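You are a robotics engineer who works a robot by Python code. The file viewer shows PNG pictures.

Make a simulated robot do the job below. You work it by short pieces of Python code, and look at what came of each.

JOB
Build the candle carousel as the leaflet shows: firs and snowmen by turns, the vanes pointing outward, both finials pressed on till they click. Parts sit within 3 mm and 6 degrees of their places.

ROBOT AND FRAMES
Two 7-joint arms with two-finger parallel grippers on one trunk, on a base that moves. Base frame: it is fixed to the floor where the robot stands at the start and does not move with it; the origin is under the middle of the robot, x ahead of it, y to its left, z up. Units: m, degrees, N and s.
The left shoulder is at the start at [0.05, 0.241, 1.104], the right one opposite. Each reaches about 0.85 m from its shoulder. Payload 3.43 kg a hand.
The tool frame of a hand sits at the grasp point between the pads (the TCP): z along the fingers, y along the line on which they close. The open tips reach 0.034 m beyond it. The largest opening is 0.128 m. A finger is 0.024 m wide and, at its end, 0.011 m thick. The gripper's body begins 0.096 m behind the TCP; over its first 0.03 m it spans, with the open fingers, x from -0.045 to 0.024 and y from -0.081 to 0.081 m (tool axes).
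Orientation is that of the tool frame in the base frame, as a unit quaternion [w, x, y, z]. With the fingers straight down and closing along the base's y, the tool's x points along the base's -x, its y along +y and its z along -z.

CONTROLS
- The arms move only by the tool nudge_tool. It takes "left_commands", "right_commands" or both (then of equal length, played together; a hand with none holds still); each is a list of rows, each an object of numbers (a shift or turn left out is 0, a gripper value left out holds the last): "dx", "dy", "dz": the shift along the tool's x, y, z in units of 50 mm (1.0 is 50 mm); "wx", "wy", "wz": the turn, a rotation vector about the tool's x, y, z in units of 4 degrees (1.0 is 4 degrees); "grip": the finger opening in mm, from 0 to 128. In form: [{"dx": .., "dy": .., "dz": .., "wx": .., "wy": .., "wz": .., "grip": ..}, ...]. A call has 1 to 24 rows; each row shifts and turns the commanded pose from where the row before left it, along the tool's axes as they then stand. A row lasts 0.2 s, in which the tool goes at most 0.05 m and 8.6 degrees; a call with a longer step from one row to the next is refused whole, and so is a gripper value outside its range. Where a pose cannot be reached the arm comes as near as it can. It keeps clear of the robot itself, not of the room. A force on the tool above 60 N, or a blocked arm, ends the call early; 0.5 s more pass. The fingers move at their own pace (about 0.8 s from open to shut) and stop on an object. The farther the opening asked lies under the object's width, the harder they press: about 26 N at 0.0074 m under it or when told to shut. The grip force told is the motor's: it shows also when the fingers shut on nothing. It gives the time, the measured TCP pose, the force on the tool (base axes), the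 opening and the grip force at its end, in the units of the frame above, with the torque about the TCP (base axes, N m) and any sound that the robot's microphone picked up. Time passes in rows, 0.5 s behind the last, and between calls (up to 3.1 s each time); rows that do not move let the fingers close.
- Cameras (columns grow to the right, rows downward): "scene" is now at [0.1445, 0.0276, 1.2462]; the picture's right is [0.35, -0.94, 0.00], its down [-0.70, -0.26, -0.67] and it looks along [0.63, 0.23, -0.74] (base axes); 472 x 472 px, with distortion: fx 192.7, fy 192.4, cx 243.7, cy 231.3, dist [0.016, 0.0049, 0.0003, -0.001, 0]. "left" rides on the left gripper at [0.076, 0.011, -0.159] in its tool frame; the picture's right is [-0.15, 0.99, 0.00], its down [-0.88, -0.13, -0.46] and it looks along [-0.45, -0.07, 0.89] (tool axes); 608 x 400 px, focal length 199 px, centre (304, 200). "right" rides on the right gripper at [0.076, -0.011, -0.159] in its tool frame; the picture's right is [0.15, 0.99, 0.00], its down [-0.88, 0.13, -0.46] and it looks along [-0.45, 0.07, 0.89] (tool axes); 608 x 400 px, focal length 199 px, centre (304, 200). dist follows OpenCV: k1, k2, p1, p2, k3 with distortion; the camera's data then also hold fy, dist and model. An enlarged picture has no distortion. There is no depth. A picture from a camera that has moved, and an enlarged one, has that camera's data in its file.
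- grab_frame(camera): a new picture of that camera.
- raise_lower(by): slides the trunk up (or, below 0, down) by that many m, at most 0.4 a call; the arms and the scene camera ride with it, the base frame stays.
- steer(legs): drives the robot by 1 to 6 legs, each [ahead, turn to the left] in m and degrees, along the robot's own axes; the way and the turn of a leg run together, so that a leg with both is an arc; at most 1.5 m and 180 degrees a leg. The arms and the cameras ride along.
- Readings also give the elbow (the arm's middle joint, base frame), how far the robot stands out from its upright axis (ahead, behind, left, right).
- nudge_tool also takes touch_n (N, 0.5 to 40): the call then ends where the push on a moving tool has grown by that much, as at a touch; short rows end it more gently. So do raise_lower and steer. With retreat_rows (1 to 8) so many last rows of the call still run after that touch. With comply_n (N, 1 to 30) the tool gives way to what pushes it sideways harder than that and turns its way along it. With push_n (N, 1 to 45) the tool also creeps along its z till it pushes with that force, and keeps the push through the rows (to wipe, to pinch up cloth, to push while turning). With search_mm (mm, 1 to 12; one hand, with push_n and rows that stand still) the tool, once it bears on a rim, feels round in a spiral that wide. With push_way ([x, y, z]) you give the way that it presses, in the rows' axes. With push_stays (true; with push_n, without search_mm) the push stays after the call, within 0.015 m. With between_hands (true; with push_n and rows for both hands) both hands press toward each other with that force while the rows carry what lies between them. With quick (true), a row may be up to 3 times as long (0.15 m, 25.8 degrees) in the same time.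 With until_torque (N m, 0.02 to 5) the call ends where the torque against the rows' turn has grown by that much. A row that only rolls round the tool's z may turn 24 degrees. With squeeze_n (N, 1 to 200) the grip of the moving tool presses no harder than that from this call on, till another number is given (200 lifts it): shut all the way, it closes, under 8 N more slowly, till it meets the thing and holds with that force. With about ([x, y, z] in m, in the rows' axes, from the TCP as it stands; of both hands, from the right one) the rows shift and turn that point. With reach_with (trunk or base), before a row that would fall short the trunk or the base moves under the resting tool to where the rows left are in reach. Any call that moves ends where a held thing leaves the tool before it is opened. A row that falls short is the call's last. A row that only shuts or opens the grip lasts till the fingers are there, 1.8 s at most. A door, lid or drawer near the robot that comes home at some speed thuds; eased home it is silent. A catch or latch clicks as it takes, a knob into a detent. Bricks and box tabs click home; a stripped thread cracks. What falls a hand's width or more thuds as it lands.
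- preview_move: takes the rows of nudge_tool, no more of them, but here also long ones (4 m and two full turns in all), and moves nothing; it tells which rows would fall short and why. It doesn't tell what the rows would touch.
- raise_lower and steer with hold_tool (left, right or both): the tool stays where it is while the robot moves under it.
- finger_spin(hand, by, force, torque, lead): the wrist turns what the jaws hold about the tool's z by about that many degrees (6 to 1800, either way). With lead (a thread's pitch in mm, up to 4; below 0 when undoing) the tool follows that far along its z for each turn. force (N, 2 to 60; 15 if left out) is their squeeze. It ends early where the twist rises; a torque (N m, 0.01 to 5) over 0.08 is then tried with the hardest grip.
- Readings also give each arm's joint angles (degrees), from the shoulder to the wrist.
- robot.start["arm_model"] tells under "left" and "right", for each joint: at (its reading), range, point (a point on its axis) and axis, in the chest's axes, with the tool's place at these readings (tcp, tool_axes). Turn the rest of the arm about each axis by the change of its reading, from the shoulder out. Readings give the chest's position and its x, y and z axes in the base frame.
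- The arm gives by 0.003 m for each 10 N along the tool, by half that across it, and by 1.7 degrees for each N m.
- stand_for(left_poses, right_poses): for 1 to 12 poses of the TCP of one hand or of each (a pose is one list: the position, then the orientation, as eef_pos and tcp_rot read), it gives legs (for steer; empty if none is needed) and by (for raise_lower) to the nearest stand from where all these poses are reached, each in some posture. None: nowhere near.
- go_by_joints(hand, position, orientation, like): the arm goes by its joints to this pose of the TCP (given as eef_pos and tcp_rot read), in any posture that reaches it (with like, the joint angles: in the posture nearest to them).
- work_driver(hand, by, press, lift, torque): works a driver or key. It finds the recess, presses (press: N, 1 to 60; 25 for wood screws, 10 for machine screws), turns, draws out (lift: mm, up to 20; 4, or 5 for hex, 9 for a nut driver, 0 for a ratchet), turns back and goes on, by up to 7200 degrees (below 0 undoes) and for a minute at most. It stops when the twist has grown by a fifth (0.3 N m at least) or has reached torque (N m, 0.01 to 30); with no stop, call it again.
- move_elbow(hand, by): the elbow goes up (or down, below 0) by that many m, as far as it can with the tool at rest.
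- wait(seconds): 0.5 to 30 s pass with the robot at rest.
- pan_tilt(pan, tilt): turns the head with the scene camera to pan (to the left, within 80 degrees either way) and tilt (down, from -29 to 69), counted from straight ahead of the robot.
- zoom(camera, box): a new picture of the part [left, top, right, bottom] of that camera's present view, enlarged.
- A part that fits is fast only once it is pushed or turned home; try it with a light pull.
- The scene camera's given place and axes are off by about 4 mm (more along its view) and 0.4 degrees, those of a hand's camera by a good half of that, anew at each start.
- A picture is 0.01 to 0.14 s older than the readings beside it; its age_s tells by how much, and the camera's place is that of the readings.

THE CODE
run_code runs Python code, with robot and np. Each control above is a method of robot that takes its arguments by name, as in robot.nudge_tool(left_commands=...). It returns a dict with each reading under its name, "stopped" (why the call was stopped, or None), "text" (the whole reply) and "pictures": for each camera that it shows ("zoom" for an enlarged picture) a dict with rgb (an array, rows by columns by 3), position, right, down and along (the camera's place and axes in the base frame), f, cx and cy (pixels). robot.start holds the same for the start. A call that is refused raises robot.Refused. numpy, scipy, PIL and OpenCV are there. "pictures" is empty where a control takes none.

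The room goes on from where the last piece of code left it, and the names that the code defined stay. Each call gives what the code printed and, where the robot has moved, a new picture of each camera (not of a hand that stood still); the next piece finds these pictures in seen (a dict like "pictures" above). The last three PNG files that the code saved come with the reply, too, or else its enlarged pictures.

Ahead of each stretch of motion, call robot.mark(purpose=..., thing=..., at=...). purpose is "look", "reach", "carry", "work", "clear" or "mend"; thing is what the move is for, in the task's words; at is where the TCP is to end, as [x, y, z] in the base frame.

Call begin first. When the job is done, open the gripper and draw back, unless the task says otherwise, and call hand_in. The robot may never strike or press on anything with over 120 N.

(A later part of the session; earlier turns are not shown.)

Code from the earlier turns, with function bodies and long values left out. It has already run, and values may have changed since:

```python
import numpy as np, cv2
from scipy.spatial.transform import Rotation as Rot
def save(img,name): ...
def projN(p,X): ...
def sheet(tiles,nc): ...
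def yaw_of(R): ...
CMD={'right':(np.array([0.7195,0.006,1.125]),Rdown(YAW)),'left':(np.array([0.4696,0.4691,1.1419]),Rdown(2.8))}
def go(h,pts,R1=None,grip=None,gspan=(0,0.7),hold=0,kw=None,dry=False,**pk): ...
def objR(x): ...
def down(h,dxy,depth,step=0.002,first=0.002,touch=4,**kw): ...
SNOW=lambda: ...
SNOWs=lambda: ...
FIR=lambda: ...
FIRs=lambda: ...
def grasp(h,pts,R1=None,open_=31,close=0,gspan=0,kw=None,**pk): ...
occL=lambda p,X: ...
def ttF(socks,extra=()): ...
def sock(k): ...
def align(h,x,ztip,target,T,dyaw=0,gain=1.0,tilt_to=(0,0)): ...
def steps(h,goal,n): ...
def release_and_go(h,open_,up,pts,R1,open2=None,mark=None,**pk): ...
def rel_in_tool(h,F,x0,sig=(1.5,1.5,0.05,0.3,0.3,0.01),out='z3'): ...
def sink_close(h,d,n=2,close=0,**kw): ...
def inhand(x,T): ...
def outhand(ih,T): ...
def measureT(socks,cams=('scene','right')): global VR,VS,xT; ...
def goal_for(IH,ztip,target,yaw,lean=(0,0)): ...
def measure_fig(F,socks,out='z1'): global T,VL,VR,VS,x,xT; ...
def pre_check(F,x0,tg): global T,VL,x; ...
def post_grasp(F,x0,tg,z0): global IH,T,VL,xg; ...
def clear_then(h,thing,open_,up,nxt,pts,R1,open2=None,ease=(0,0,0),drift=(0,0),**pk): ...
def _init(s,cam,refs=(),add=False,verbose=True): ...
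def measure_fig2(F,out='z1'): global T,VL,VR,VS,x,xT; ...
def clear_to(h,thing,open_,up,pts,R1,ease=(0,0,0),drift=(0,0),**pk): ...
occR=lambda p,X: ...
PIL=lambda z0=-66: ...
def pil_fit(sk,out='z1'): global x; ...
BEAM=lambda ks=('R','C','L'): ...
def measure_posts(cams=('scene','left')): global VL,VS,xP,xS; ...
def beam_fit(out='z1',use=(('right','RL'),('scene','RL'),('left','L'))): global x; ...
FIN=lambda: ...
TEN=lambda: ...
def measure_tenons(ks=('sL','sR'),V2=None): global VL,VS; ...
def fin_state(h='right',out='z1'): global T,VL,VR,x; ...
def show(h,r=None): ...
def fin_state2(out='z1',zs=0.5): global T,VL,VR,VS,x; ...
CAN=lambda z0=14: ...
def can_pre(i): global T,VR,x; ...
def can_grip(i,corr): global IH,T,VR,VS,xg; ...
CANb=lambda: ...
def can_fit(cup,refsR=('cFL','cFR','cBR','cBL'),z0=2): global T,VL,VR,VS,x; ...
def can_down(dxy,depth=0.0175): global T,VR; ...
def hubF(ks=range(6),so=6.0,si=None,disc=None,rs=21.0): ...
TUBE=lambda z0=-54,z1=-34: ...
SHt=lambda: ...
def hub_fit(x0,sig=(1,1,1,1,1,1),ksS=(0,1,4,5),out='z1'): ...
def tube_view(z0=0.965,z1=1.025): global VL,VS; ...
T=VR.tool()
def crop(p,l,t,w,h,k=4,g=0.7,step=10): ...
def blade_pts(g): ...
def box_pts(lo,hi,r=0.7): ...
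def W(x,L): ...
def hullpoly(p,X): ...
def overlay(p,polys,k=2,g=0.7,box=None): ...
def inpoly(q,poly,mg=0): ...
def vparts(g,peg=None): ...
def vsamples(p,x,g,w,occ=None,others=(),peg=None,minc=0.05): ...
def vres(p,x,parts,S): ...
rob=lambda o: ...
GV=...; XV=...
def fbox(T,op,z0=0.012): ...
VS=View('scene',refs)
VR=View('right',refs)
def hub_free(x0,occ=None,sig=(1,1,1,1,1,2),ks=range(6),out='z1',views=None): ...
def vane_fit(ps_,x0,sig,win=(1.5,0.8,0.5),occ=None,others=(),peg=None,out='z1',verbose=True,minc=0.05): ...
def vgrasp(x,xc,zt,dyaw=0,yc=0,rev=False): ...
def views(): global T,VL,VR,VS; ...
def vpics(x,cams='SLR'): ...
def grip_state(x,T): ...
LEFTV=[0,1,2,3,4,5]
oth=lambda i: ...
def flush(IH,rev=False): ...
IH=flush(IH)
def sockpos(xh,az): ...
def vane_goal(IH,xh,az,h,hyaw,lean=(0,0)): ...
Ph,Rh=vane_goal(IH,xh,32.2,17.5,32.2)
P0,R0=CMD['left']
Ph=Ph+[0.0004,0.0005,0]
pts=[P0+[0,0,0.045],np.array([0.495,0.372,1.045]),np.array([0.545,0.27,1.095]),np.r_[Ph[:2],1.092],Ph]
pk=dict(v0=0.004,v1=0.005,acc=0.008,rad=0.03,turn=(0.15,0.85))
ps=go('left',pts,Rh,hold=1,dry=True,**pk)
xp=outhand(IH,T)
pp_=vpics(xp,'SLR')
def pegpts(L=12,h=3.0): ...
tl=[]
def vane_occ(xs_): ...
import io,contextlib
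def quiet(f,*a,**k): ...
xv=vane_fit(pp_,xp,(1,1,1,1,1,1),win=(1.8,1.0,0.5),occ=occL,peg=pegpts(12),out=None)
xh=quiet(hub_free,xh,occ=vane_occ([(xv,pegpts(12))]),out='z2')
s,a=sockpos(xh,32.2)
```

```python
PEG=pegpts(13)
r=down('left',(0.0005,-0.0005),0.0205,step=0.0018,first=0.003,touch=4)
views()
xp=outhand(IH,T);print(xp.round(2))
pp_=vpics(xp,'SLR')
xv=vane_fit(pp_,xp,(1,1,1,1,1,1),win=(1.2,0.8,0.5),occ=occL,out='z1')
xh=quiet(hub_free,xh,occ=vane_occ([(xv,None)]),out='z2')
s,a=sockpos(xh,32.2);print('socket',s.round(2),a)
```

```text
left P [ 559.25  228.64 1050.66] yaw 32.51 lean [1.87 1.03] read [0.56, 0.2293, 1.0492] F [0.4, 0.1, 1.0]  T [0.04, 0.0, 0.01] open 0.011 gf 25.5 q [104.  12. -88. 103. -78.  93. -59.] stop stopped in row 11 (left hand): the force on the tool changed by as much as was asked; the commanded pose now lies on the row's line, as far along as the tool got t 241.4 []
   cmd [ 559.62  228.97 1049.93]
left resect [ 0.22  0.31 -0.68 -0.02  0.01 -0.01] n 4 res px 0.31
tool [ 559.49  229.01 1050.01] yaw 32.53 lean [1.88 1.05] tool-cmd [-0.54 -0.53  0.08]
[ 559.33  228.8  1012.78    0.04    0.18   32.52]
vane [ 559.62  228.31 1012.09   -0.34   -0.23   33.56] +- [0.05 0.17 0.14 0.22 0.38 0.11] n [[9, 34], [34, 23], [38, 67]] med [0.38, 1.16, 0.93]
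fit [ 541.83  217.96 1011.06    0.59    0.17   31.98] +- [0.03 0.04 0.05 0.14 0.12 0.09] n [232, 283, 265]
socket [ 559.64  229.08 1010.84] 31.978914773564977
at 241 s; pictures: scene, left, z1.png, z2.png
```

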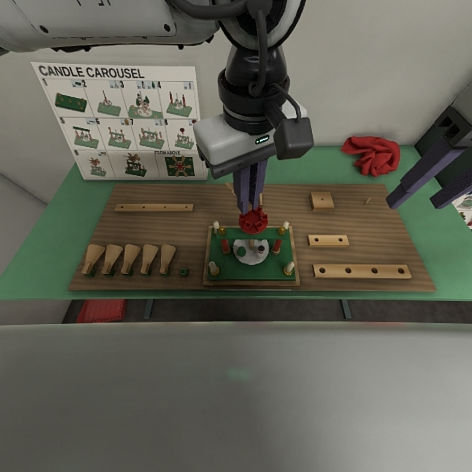

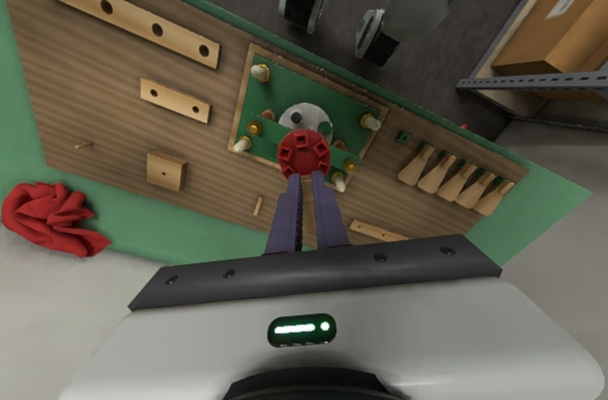

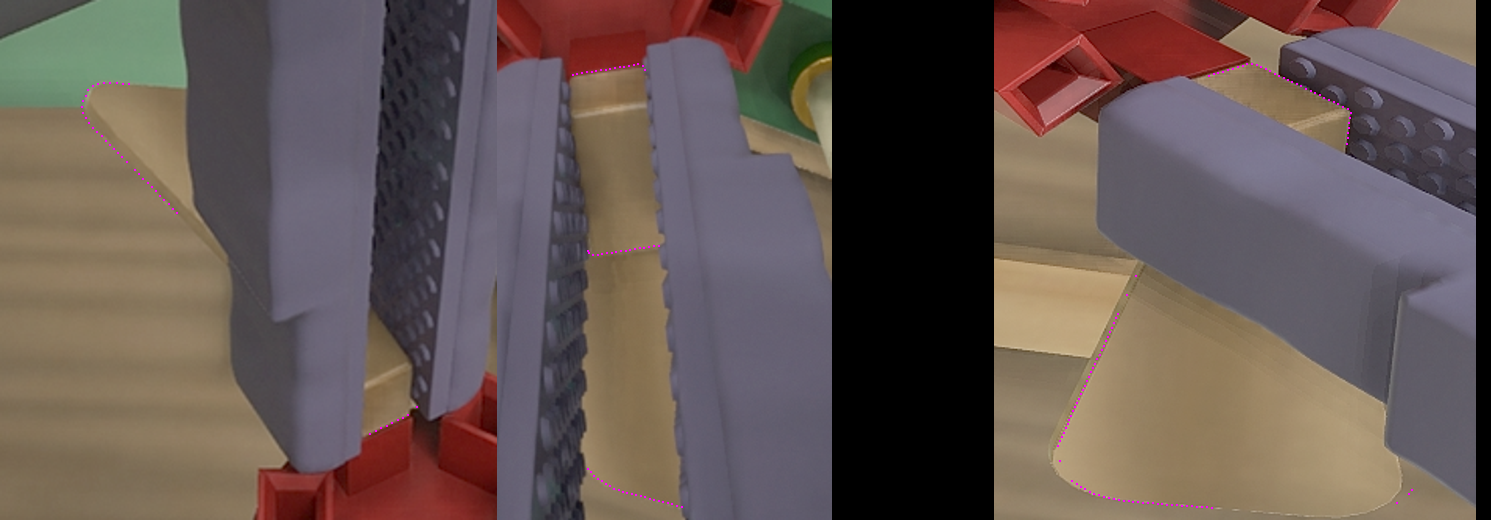

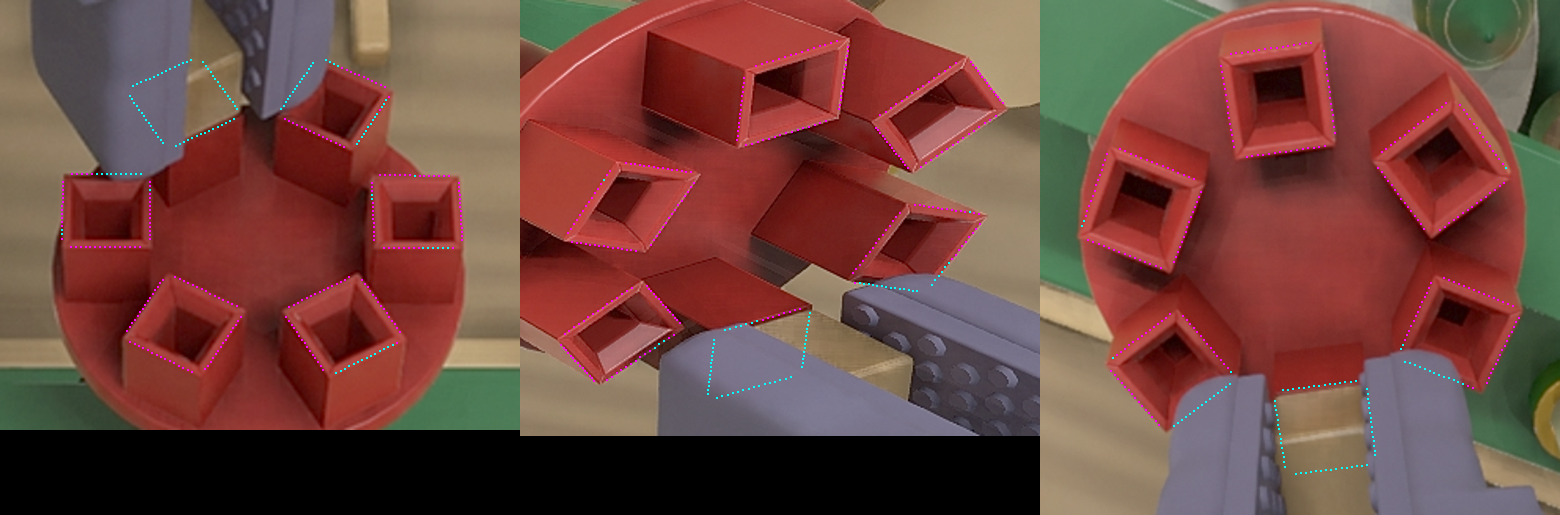

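```python
def to_vane(i,xc,zt,dyaw=0,rev=False,open_=22,open2=24,via=None,up=0.035,ease=(0,0,0),turn=(0.1,0.88),dry=False):
    Pg,Rg=vgrasp(XV[i],xc,zt,dyaw,rev=rev);pre=Pg+[0.0003,0.0005,0.0165-zt/1000]
    P0,R0=CMD['left'];mid=np.array([0.5*P0[0]+0.5*pre[0]-0.005,max(0.36,pre[1]-0.09),1.075])
    pts=[mid,pre+[0,-0.004,0.06],pre]
    pk=dict(v0=0.006,v1=0.006,acc=0.010,rad=0.04,turn=turn,via=via)
    if dry:
        ps=go('left',[P0+[0,0,up]]+pts,Rg,hold=1,dry=True,**pk);print(np.array([np.r_[p[0]*1000,yaw_of(p[1])] for p in ps]).round(0));return
    return clear_then('left','vane',open_,up,'vane',pts,Rg,open2=open2,ease=ease,**pk)
def pre_vane(i,cams='SL'):
    views();x=vane_fit(vpics(XV[i],cams),XV[i],(1,1,0.3,0.5,0.5,0.5),occ=occL,others=oth(i));return x,grip_state(x,T)
def placed(az,x0=None,cams='SLR',out='z2',others=()):
    s,a=sockpos(xh,az);x0=np.r_[s+[0,0,0.5],2*np.cos(np.radians(a)),2*np.sin(np.radians(a)),a] if x0 is None else x0
    x=vane_fit(vpics(x0,cams),x0,(1,1,1,2,2,3),win=(2.0,1.2,0.6,0.4),occ=occL,out=out,others=others)
    print('  vs socket',(x[:3]-s).round(2),'yaw %.2f'%(x[5]-a));return x
r=to_vane(1,0.8,3.5)
xv,tp=pre_vane(1)
PV={}
PV[32]=placed(32,cams='SR')
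xh=quiet(hub_free,xh,occ=vane_occ([(PV[32],None)]),out='z3',views=(VS,VR))
```

```text
left P [ 559.23  228.54 1050.65] yaw 32.51 lean [1.86 1.03] read [0.56, 0.2293, 1.0492] F [0.5, 0.6, -0.2] [0.24, -0.08, 0.33] T [0.01, 0.01, -0.01] open 0.0216 gf 0.1 q [104.  12. -88. 103. -78.  93. -59.] stop None t 242.2 []
   cmd [ 560.03  229.54 1049.93]
left P [480.62 433.04 893.9 ] yaw 2.39 lean [-0.1  -0.27] read [0.4797, 0.4314, 0.8926] F [0.1, -0.6, -0.6]  T [-0.03, 0.02, 0.05] open 0.0239 gf 0.1 q [  81.   56.  -97.  137. -104.   84.  -99.] stop None t 245.0 []
   cmd [479.18 433.2  896.44]
   left cBL dropped 0.22 [11.2908  7.0523]
   left cBR dropped 0.25 [11.6532  7.9873]
left resect [-0.44 -0.54  0.17  0.02 -0.05  0.02] n 2 res px 0.05
tool [480.12 432.36 894.05] yaw 2.35 lean [-0.12 -0.3 ] tool-cmd [ 0.93 -0.84 -2.38]
vane [477.87 432.44 846.38   2.2   -0.07   2.25] +- [0.1  0.05 0.23 0.16 0.21 0.08] n [[21, 0], [82, 124]] med [0.26, 0.28]
tip in vane frame [ 1.63 -0.3  14.05] hand yaw rel 0.11 lean rel [ 2.06 -0.45]
vane [ 561.68  230.96 1011.31    4.54    1.95   32.  ] +- [0.04 0.06 0.05 0.1  0.14 0.06] n [[71, 98], [109, 158]] med [0.29, 0.34]
  vs socket [2.04 1.89 0.46] yaw 0.02
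fit [ 543.44  219.57 1011.23    1.59    0.46   32.04] +- [0.04 0.05 0.05 0.13 0.11 0.11] n [291, 328]
at 245 s; pictures: scene, left, z1.png, z2.png, z3.png
```

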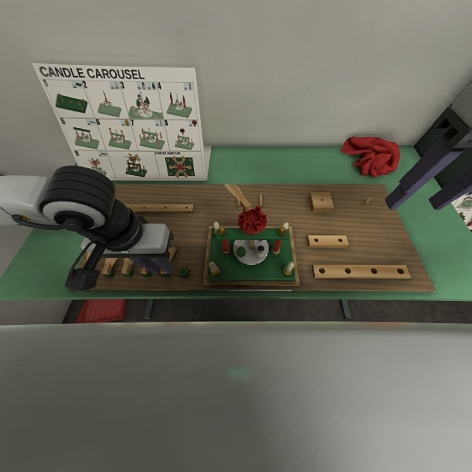

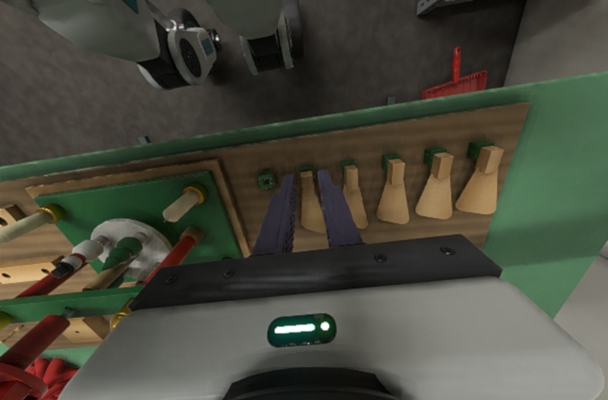

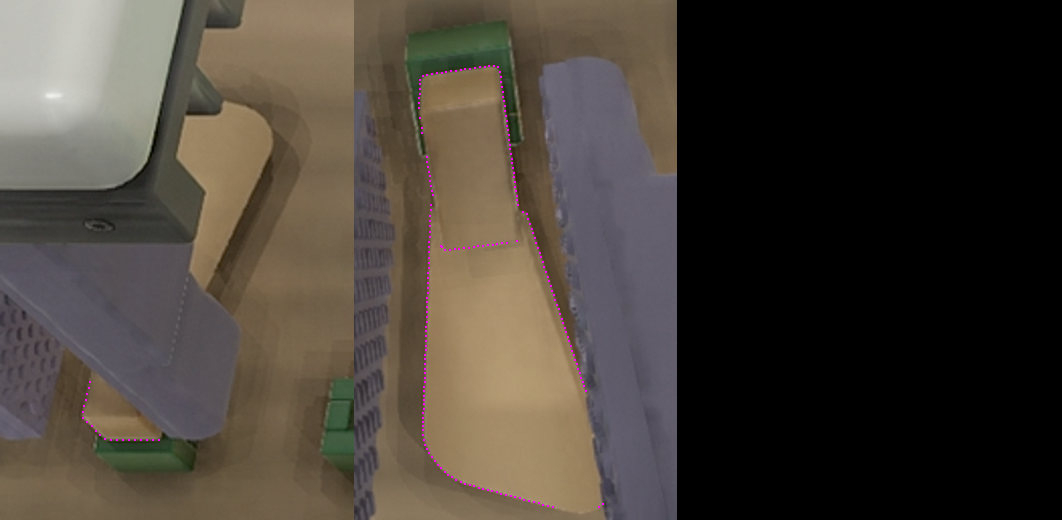

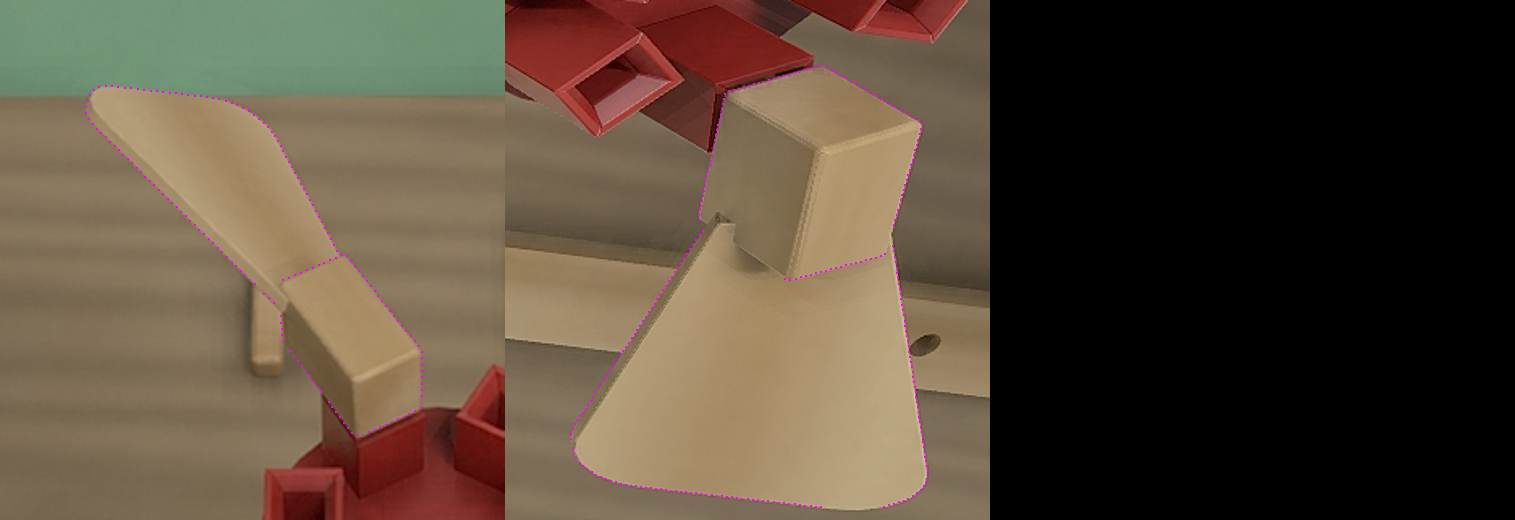

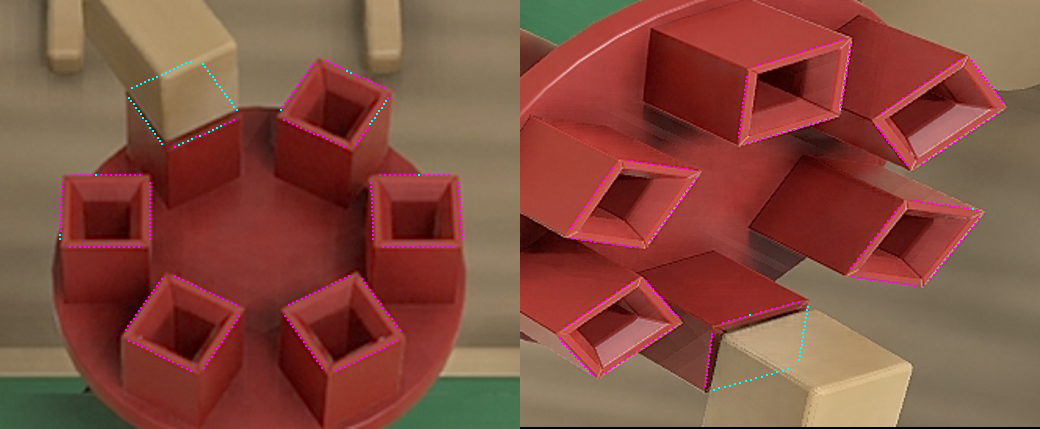

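```python
def grab_vane(i,xv,xc,zt,dyaw=0,yc=0,rev=False,kz=0.3,**kw):
    tgt,_=vgrasp(xv,xc,zt,dyaw,yc,rev);err=T[0]-CMD['left'][0]
    d=tgt-CMD['left'][0]-err*[0.55,0.65,kz];print('d',(d*1000).round(2))
    sink_close('left',d,**kw);views()
    x=vane_fit(vpics(XV[i],'SL'),xv,(0.5,0.5,0.3,1,1,1.5),occ=occL,others=oth(i));grip_state(x,T);return x
xv=grab_vane(1,xv,0.8,3.5)
```

```text
d [ -0.9   -0.19 -12.17]
left P [477.95 432.54 881.53] yaw 2.46 lean [-0.06 -0.08] read [0.4785, 0.4322, 0.8831] F [0.0, 3.0, -0.5] [-0.12, 0.44, 0.2] T [0.08, -0.01, 0.0] open 0.0106 gf 26.1 q [  79.   56.  -98.  137. -106.   83.  -98.] stop None t 246.4 []
   cmd [478.29 433.01 884.26]
   left cFR dropped 0.13 [10.36    7.1897]
   left cBL dropped 0.21 [10.6058  6.9296]
   left cBR dropped 0.21 [11.8154  8.3368]
left resect [ 0.3  -0.59  0.57 -0.03 -0.04 -0.02] n 1 res px 0.05
  few refs left 1
tool [478.33 431.82 882.15] yaw 2.46 lean [-0.03 -0.13] tool-cmd [ 0.04 -1.2  -2.11]
vane [477.82 432.13 846.46   1.6   -0.09   2.03] +- [0.13 0.13 0.28 0.3  0.65 0.37] n [[2, 0], [52, 16]] med [1.68, 0.48]
tip in vane frame [ 0.42 -0.4   2.  ] hand yaw rel 0.43 lean rel [ 1.55 -0.28]
at 246 s; pictures: scene, left, z1.png
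```

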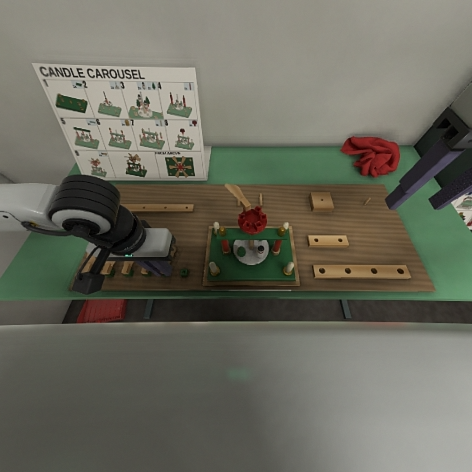

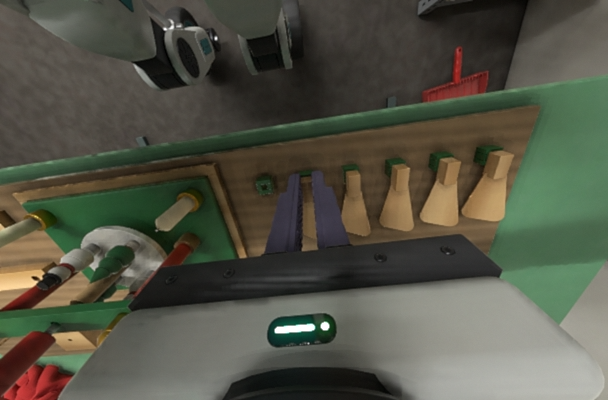

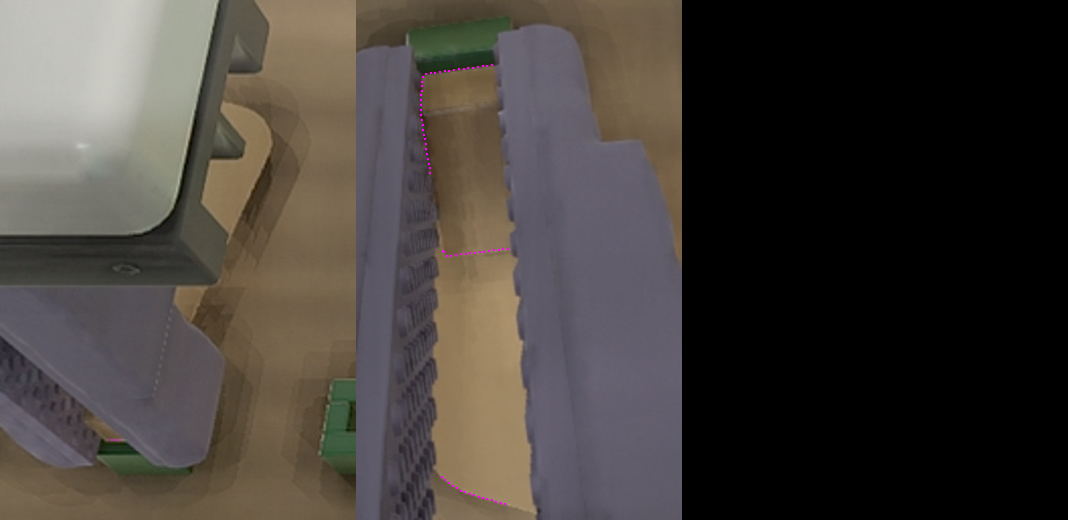

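```python
def carry_plan(az,h=17.0,via=None,off=(0.0003,0.0005,0),wmax=8.0,top=1.092,lean=None,turn=(0.13,0.88),dry=True,hold=1,bulge=0.0):
    global Ph,Rh,pts,pk
    Ph,Rh=vane_goal(IH,xh,az,h,None,lean if lean is not None else 0.5*xh[3:5]);Ph=Ph+off
    P0,R0=CMD['left'];ym=max(0.375,P0[1]-0.08)
    pts=[P0+[0,0,0.045],np.array([P0[0]+0.02+bulge,ym,1.04]),np.array([0.5*(Ph[0]+P0[0]+0.03)+bulge,0.315,top]),np.r_[Ph[:2],top],Ph]
    pk=dict(v0=0.004,v1=0.005,acc=0.009,rad=0.03,turn=turn,via=via,wmax=wmax)
    ps=go('left',pts,Rh,hold=hold,dry=True,**pk);print(np.array([np.r_[p[0]*1000,yaw_of(p[1])] for p in ps]).round(0))
IH=flush(inhand(xv,T));print(IH[0])
carry_plan(152,wmax=8.4,hold=0)
```

```text
[ 0.4729  0.     35.6899]
24 rows every row is in reach
[[ 478.  433.  892.    2.]
 [ 478.  433.  909.    2.]
 [ 480.  429.  932.    3.]
 [ 482.  422.  951.   11.]
 [ 485.  414.  966.   20.]
 [ 487.  407.  979.   28.]
 [ 489.  401.  991.   36.]
 [ 491.  395. 1002.   44.]
 [ 493.  389. 1013.   52.]
 [ 496.  383. 1024.   60.]
 [ 498.  376. 1034.   68.]
 [ 500.  369. 1043.   76.]
 [ 503.  361. 1051.   84.]
 [ 505.  353. 1059.   92.]
 [ 508.  344. 1067.  101.]
 [ 511.  335. 1075.  109.]
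 [ 514.  324. 1082.  117.]
 [ 516.  312. 1088.  125.]
 [ 519.  298. 1091.  133.]
 [ 521.  282. 1092.  141.]
 [ 523.  263. 1092.  149.]
 [ 525.  240. 1087.  152.]
 [ 526.  231. 1073.  152.]
 [ 526.  230. 1064.  152.]]
at 246 s; pictures: scene
```

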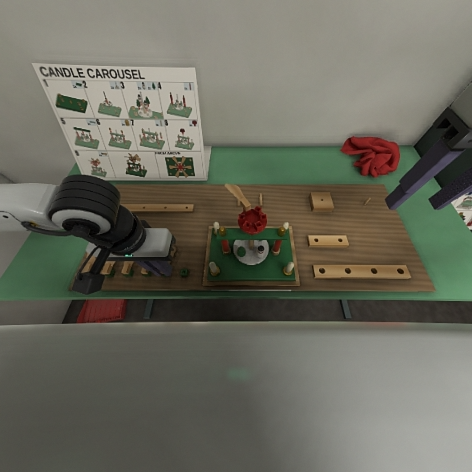

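```python
def hover_measure(az,cams='SLR'):
    global xv,xh,IH,pp_
    views();xp=outhand(IH,T);print('pred',xp.round(2));pp_=vpics(xp,cams)
    ot=[W(x,L) for x in PV.values() for L in vparts(GV)]
    xv=vane_fit(pp_,xp,(0.6,0.6,0.6,0.8,0.8,1),win=(1.5,0.9,0.5),occ=occL,peg=PEG,out='z1')
    xh=quiet(hub_free,xh,occ=vane_occ([(xv,PEG)]+[(x,None) for x in PV.values()]),out='z2')
    s,a=sockpos(xh,az);tip=W(xv,np.array([0,0,-13.]))*1000;print('socket',s.round(2),'az %.2f'%a,'peg tip',tip.round(2),'need',(s-tip).round(2),'by pred',(s-W(xp,np.array([0,0,-13.]))*1000).round(2));return s-tip
robot.mark(purpose='carry',thing='vane',at=[float(v) for v in Ph-[0,0,0.017]])
r=go('left',pts,Rh,hold=0,**pk);LEFTV.remove(1)
need=hover_measure(152)
```

```text
left P [ 526.97  229.94 1063.66] yaw 152.12 lean [-2.21  0.19] read [0.5261, 0.2297, 1.063] F [0.2, 0.2, 0.5]  T [-0.02, 0.01, -0.01] open 0.0106 gf 26.2 q [111.  13. -92. 106. -67.  88.  61.] stop None t 251.6 []
   cmd [ 526.13  229.82 1064.35] cam-cmd [ 0.84  0.12 -0.69] read-cmd [-0.03 -0.12 -1.35] rows 24
   left cFR dropped 0.06 [10.371   7.8416]
   left cBL dropped 0.23 [11.1614  7.5559]
left resect [-0.15 -0.28  0.18 -0.    0.04 -0.01] n 2 res px 0.09
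tool [ 526.73  229.56 1063.85] yaw 152.15 lean [-2.23  0.16] tool-cmd [ 0.61 -0.26 -0.5 ]
pred [ 525.76  229.44 1028.17    0.86    0.56  152.17]
vane [ 525.36  229.56 1027.23    1.37    0.89  152.1 ] +- [0.05 0.1  0.1  0.14 0.08 0.13] n [[13, 135, 0], [31, 17, 12], [7, 98, 22]] med [0.21, 0.72, 0.26]
fit [ 543.34  219.65 1011.2     1.44    0.75   31.9 ] +- [0.03 0.04 0.05 0.15 0.13 0.1 ] n [111, 292, 202]
socket [ 524.82  229.54 1011.53] az 151.90 peg tip [ 525.05  229.35 1014.24] need [-0.23  0.19 -2.7 ] by pred [-0.75  0.23 -3.64]
at 252 s; pictures: scene, left, z1.png, z2.png
```

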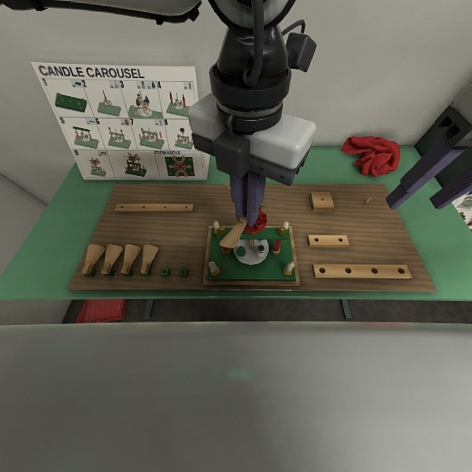

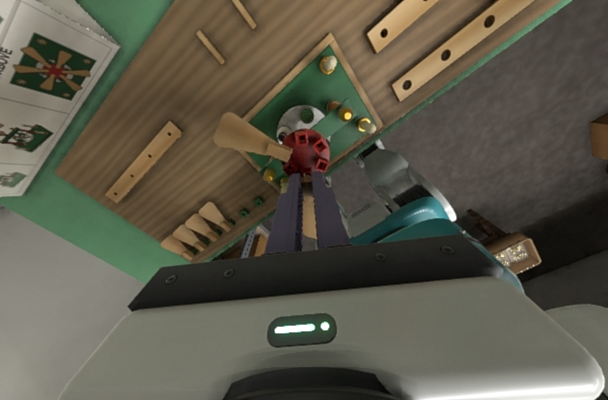

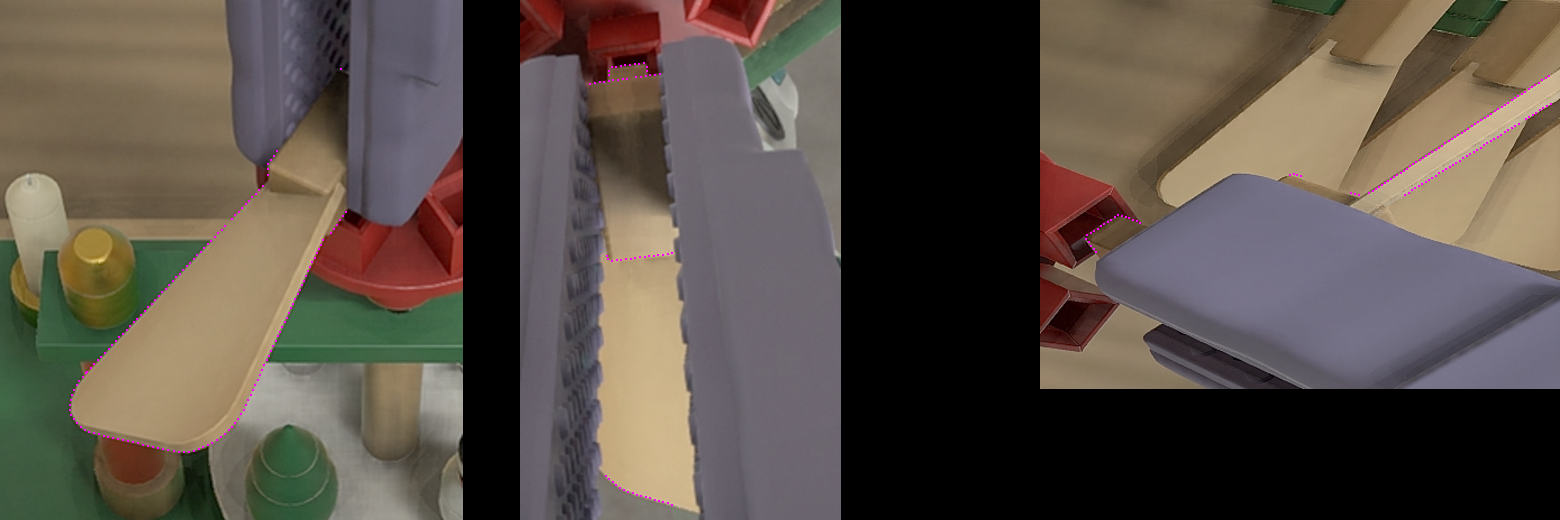

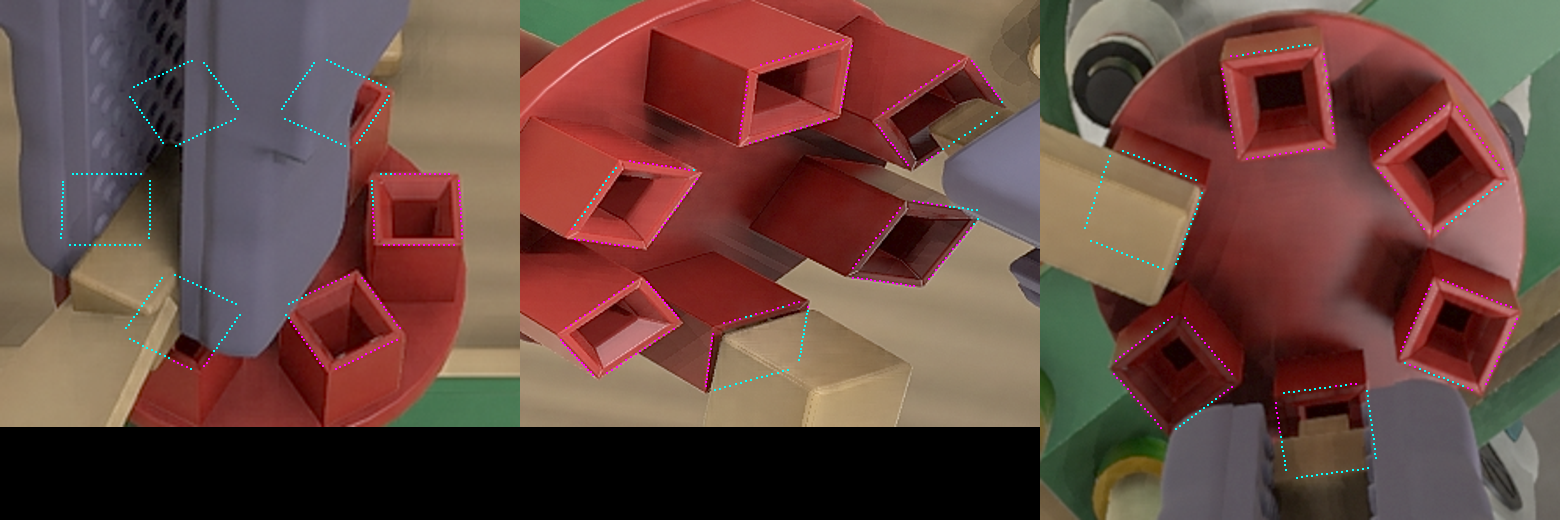

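```python
def seat(az,dxy,depth,touch=4):
    global xv,xh
    r=down('left',dxy,depth,step=0.0017,first=0.002,touch=touch)
    views();xp=outhand(IH,T);print('pred',xp.round(2));ps_=vpics(xp,'SLR')
    xv=vane_fit(ps_,xp-[0,0,0.7,0,0,0],(0.8,0.8,0.8,1,1,1),win=(1.5,0.9,0.5),occ=occL,out='z1')
    xh=quiet(hub_free,xh,occ=vane_occ([(xv,None)]+[(x,None) for x in PV.values()]),out='z2')
    s,a=sockpos(xh,az);print('vane - socket',(xv[:3]-s).round(2),'yaw %.2f'%(xv[5]-a))
seat(152,(-0.0006,-0.0001),0.0185)
```

```text
left P [ 527.87  230.44 1047.19] yaw 152.07 lean [-2.11  0.13] read [0.5269, 0.2296, 1.0484] F [0.3, 0.0, 0.8]  T [0.01, 0.0, 0.0] open 0.0106 gf 25.8 q [110.  13. -93. 107. -69.  86.  62.] stop stopped in row 11 (left hand): the force on the tool changed by as much as was asked; the commanded pose now lies on the row's line, as far along as the tool got t 254.5 []
   cmd [ 527.39  230.02 1047.8 ]
   left cFL dropped 0.2 [11.1822  7.7214]
   left cFR dropped 0.05 [10.3366  7.8298]
   left cBL dropped 0.27 [11.3311  7.5927]
left resect [-1.2  -0.56  0.07 -0.04  0.08  0.06] n 1 res px 0.12
  few refs left 1
tool [ 526.44  229.74 1047.33] yaw 152.05 lean [-2.2   0.08] tool-cmd [ 0.91  0.02 -0.47]
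pred [ 525.49  229.57 1011.65    0.83    0.65  152.08]
vane [ 525.36  229.1  1012.04    1.11    0.87  151.92] +- [0.05 0.14 0.12 0.16 0.08 0.17] n [[14, 121], [31, 17], [17, 162]] med [0.74, 0.77, 0.38]
fit [ 543.46  219.62 1011.15    1.      0.44   31.86] +- [0.04 0.05 0.06 0.17 0.16 0.11] n [57, 218, 169]
vane - socket [ 0.42 -0.42  0.64] yaw 0.06
at 254 s; pictures: scene, left, z1.png, z2.png
```

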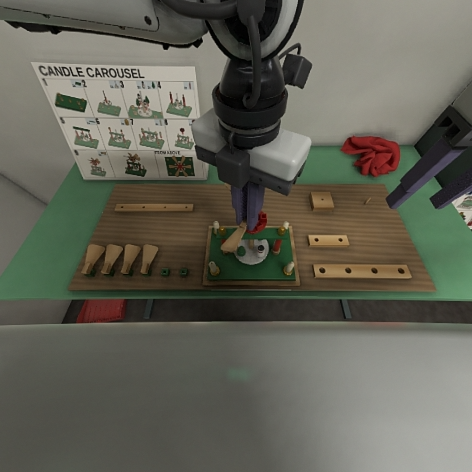

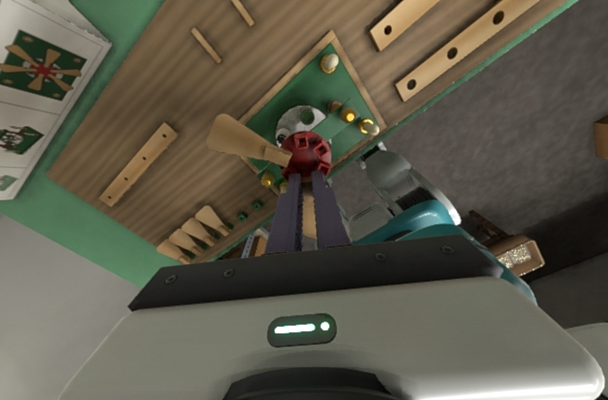

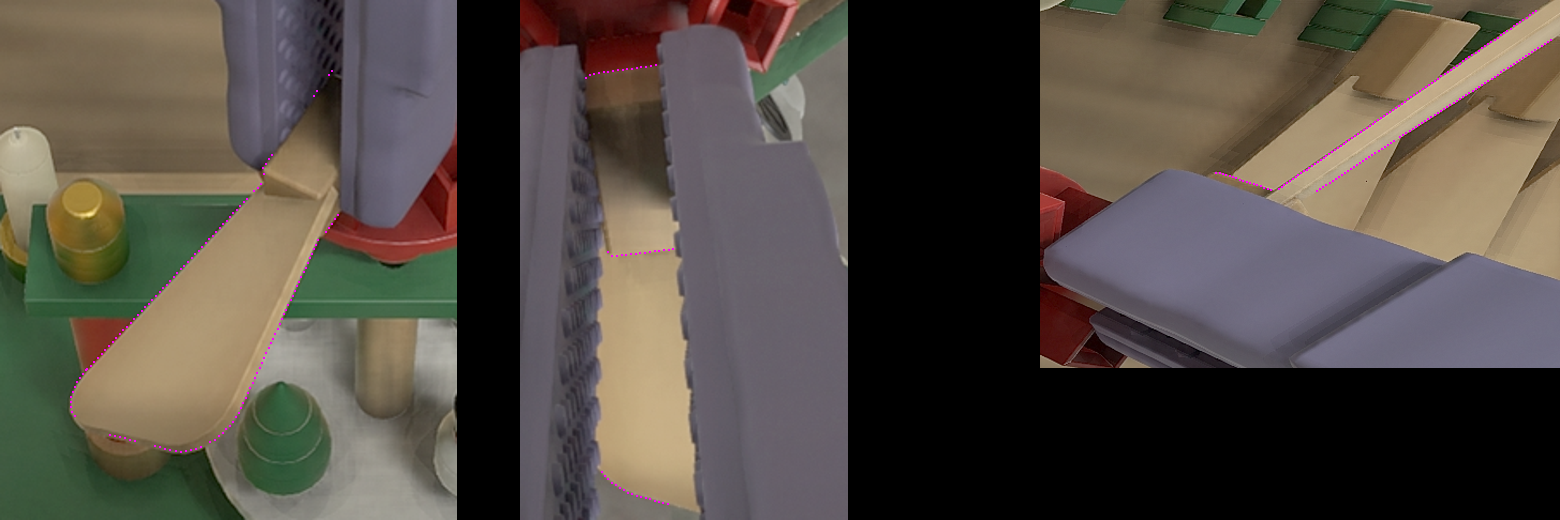

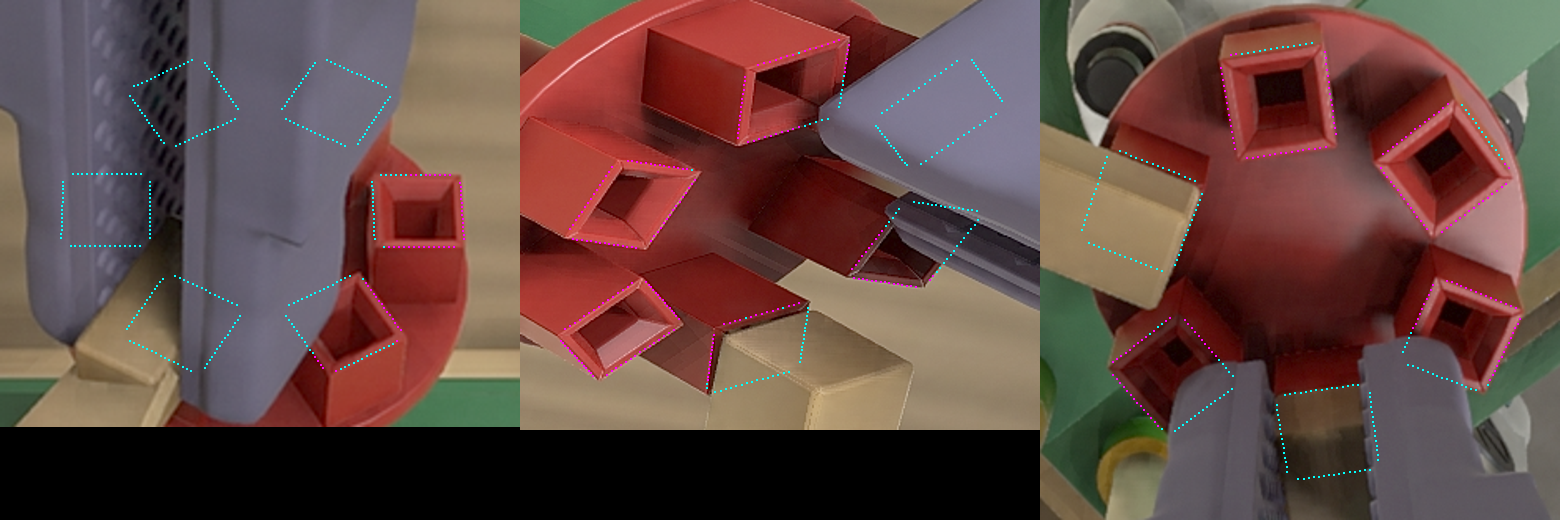

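```python
to_vane(2,0.8,3.5,rev=True,dry=True)
r=to_vane(2,0.8,3.5,rev=True,open_=24,open2=24)
xv,tp=pre_vane(2)
def check_placed(azs,out='z2'):
    global xh
    xh=quiet(hub_free,xh,sig=(2,2,1,2,2,3),occ=vane_occ([(x,None) for x in PV.values()]),out='z3',views=(VS,VR)) if len(PV)<5 else xh
    for az in azs: PV[az]=placed(az,cams='SR',out=out if az==azs[-1] else None,others=[W(x,L) for a_,x in PV.items() if a_!=az for L in vparts(GV)])
PV[152]=xv_c=np.r_[sockpos(xh,152)[0],0,0,152]
check_placed([32,152])
```

```text
14 rows every row is in reach
[[ 525.  231. 1058.  152.]
 [ 524.  240. 1074.  152.]
 [ 519.  266. 1081.  153.]
 [ 512.  302. 1079.  156.]
 [ 505.  340. 1077.  161.]
 [ 498.  378. 1071.  165.]
 [ 492.  409. 1048.  170.]
 [ 487.  433. 1016.  175.]
 [ 482.  456.  985.  179.]
 [ 478.  472.  952. -178.]
 [ 477.  478.  925. -178.]
 [ 477.  479.  906. -178.]
 [ 477.  480.  896. -178.]
 [ 477.  480.  896. -178.]]
left P [ 528.31  230.33 1047.22] yaw 152.08 lean [-2.13  0.13] read [0.5273, 0.2296, 1.0485] F [0.6, -0.5, 0.5] [0.24, 0.16, 0.12] T [0.0, -0.01, -0.03] open 0.0242 gf 0.1 q [110.  13. -93. 107. -69.  86.  62.] stop None t 255.2 []
   cmd [ 525.53  229.72 1047.8 ]
left P [477.76 478.67 897.74] yaw -177.50 lean [ 0.17 -0.22] read [0.4765, 0.4788, 0.8979] F [-0.2, -0.1, -0.4]  T [0.02, 0.03, -0.01] open 0.0242 gf 0.0 q [  95.   66. -111.  138. -101.   78.   73.] stop None t 258.3 []
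   cmd [477.27 480.1  896.38]
left resect [-0.08 -0.06 -0.17 -0.15  0.07 -0.15] n 2 res px 0.44
tool [477.25 478.44 897.78] yaw -177.34 lean [ 0.02 -0.2 ] tool-cmd [-0.02 -1.66  1.4 ]
vane [475.75 479.59 846.35   1.96  -0.35   2.44] +- [0.08 0.05 0.19 0.3  0.24 0.07] n [[15, 23], [71, 139]] med [0.35, 0.43]
tip in vane frame [ 0.85 -1.2  17.78] hand yaw rel -179.77 lean rel [ 1.95 -0.63]
fit [ 543.04  220.13 1011.06    0.82    1.33   31.33] +- [0.06 0.06 0.06 0.2  0.15 0.15] n [198, 184]
vane [ 560.23  231.46 1011.35    3.53    2.14   31.92] +- [0.04 0.06 0.05 0.1  0.13 0.05] n [[74, 100], [111, 172]] med [0.3, 0.3]
  vs socket [-0.75  0.41  0.8 ] yaw 0.59
vane [ 523.15  230.31 1011.83   -2.26    2.49  152.15] +- [0.03 0.07 0.06 0.1  0.07 0.1 ] n [[67, 136], [151, 157]] med [0.44, 0.59]
  vs socket [-1.47  0.11  0.75] yaw 0.81
at 258 s; pictures: scene, left, z1.png, z3.png, z2.png
```

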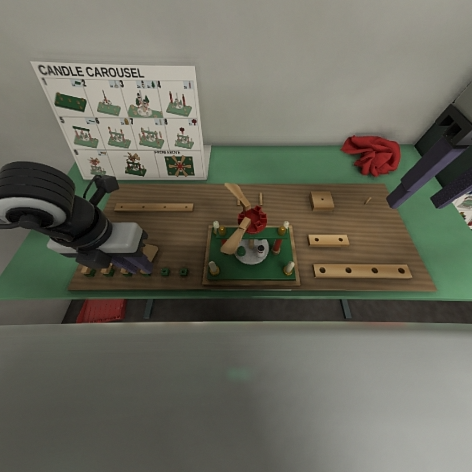

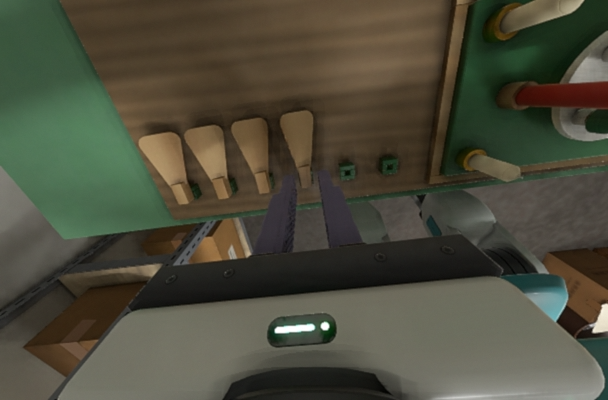

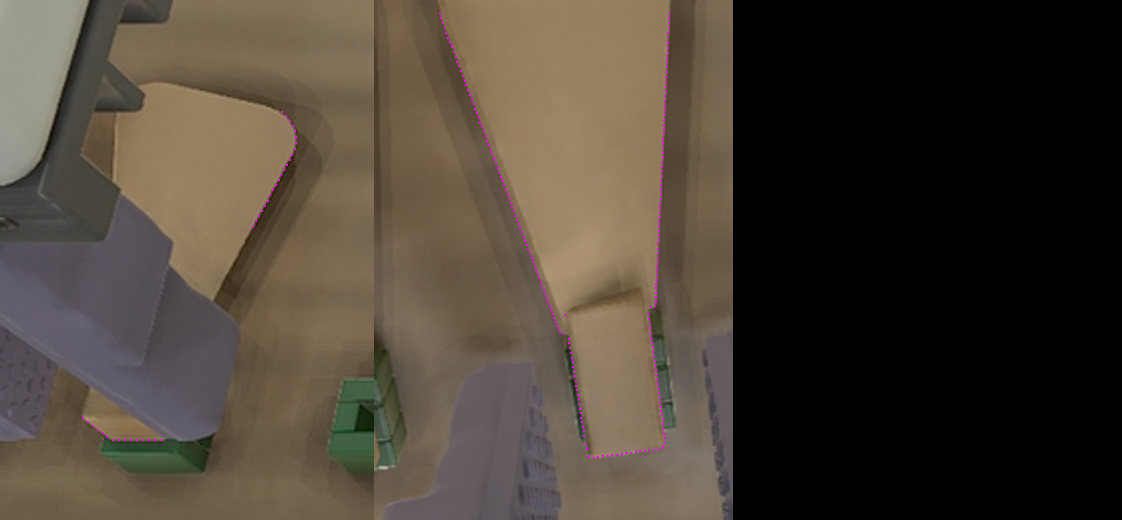

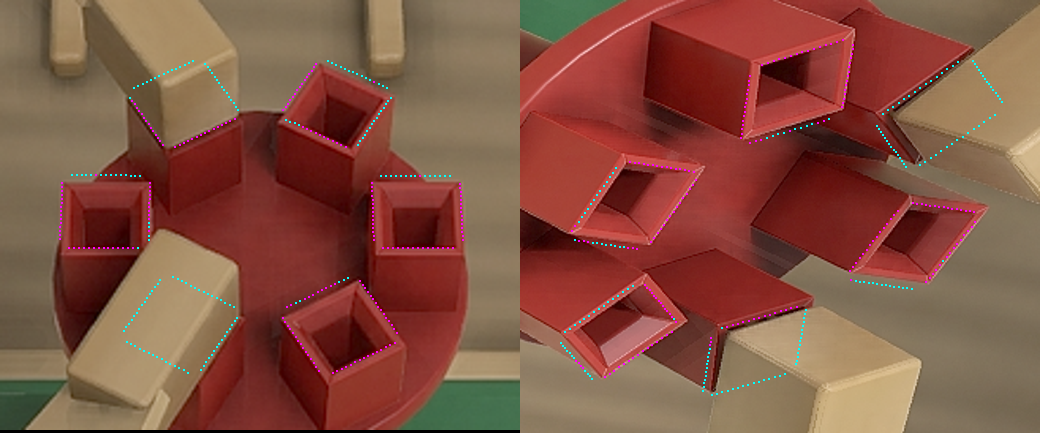

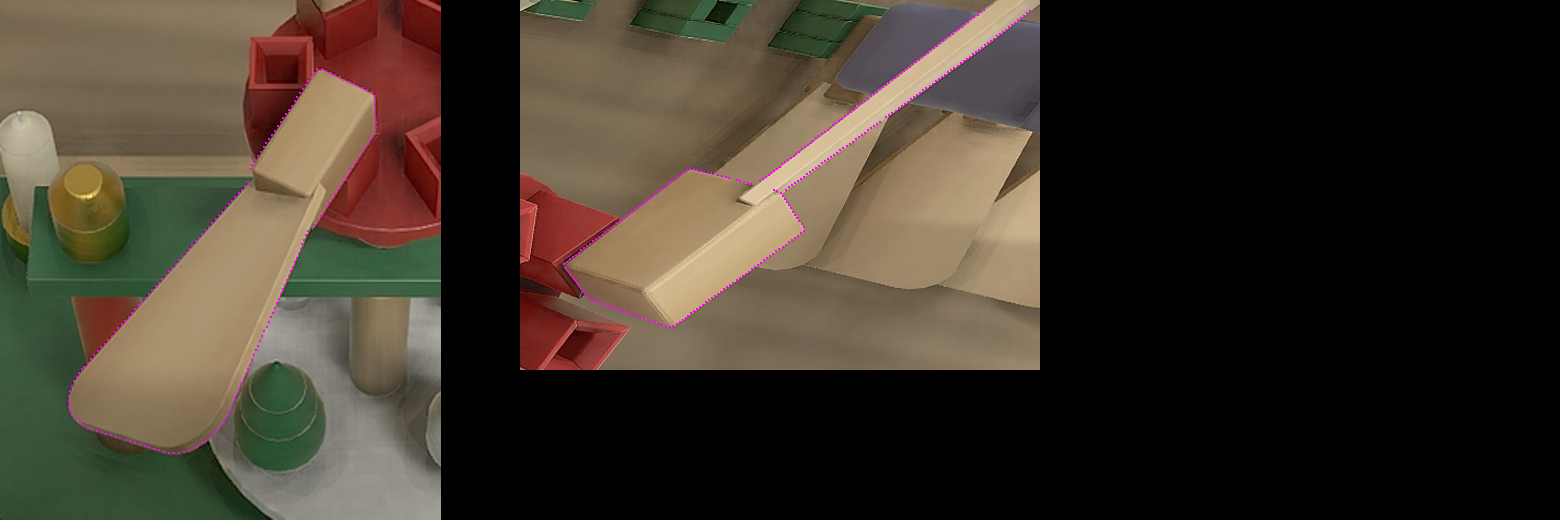

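```python
def hub_from_vanes():
    c=[];ya=[]
    for az,x in PV.items():
        a=np.radians(x[5]);c.append(x[:2]-21.3*np.array([np.cos(a),np.sin(a)]));ya.append(x[5]-60*round((x[5]-32)/60))
    c=np.mean(c,0);return np.r_[c,1011.2,(c-[541.4,218.3])*0.65,np.mean(ya)]
def check_placed(azs,out='z2'):
    global xh
    for az in azs: PV[az]=placed(az,cams='SR',out=out if az==azs[-1] else None,others=[W(x,L) for a_,x in PV.items() if a_!=az for L in vparts(GV)])
    xh=hub_from_vanes()
    if len(PV)<6: xh=quiet(hub_free,xh,sig=(1,1,0.5,1,1,1),occ=vane_occ([(x,None) for x in PV.values()]),out='z3',views=(VS,VR))
    for az,x in PV.items():
        s,a=sockpos(xh,az);print(az,'vs socket',(x[:3]-s).round(2),'yaw %.2f'%(x[5]-a),'tilt vs hub %.1f'%np.linalg.norm(x[3:5]-xh[3:5]))
xh=quiet(hub_free,hub_from_vanes(),sig=(1,1,0.5,1,1,1),occ=vane_occ([(x,None) for x in PV.values()]),out='z3',views=(VS,VR))
xv=grab_vane(2,xv,0.8,3.5,rev=True,kz=0.6)
```

```text
fit [ 541.97  219.97 1011.06    0.68    0.91   31.94] +- [0.04 0.05 0.05 0.14 0.12 0.11] n [232, 295]
d [ -0.59   0.59 -13.7 ]
left P [477.61 480.13 883.79] yaw -177.52 lean [ 0.15 -0.02] read [0.4766, 0.4787, 0.8829] F [0.7, -0.2, 0.2] [-0.21, 0.28, -0.17] T [0.01, -0.01, 0.01] open 0.0108 gf 25.8 q [  93.   66. -112.  138. -104.   76.   73.] stop None t 259.8 []
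   cmd [476.68 480.68 882.68]
left resect [-0.27 -0.24  0.07 -0.18  0.09 -0.09] n 2 res px 0.38
tool [476.82 479.68 884.11] yaw -177.40 lean [-0.03 -0.04] tool-cmd [ 0.13 -1.    1.43]
vane [475.65 479.77 846.38   2.15  -0.75   2.35] +- [0.2  0.09 0.29 0.72 0.48 0.12] n [[0, 0], [20, 139]] med [nan, 0.24]
tip in vane frame [ 1.   -0.1   4.08] hand yaw rel -179.73 lean rel [ 2.09 -0.87]
at 260 s; pictures: scene, left, z3.png, z1.png
```

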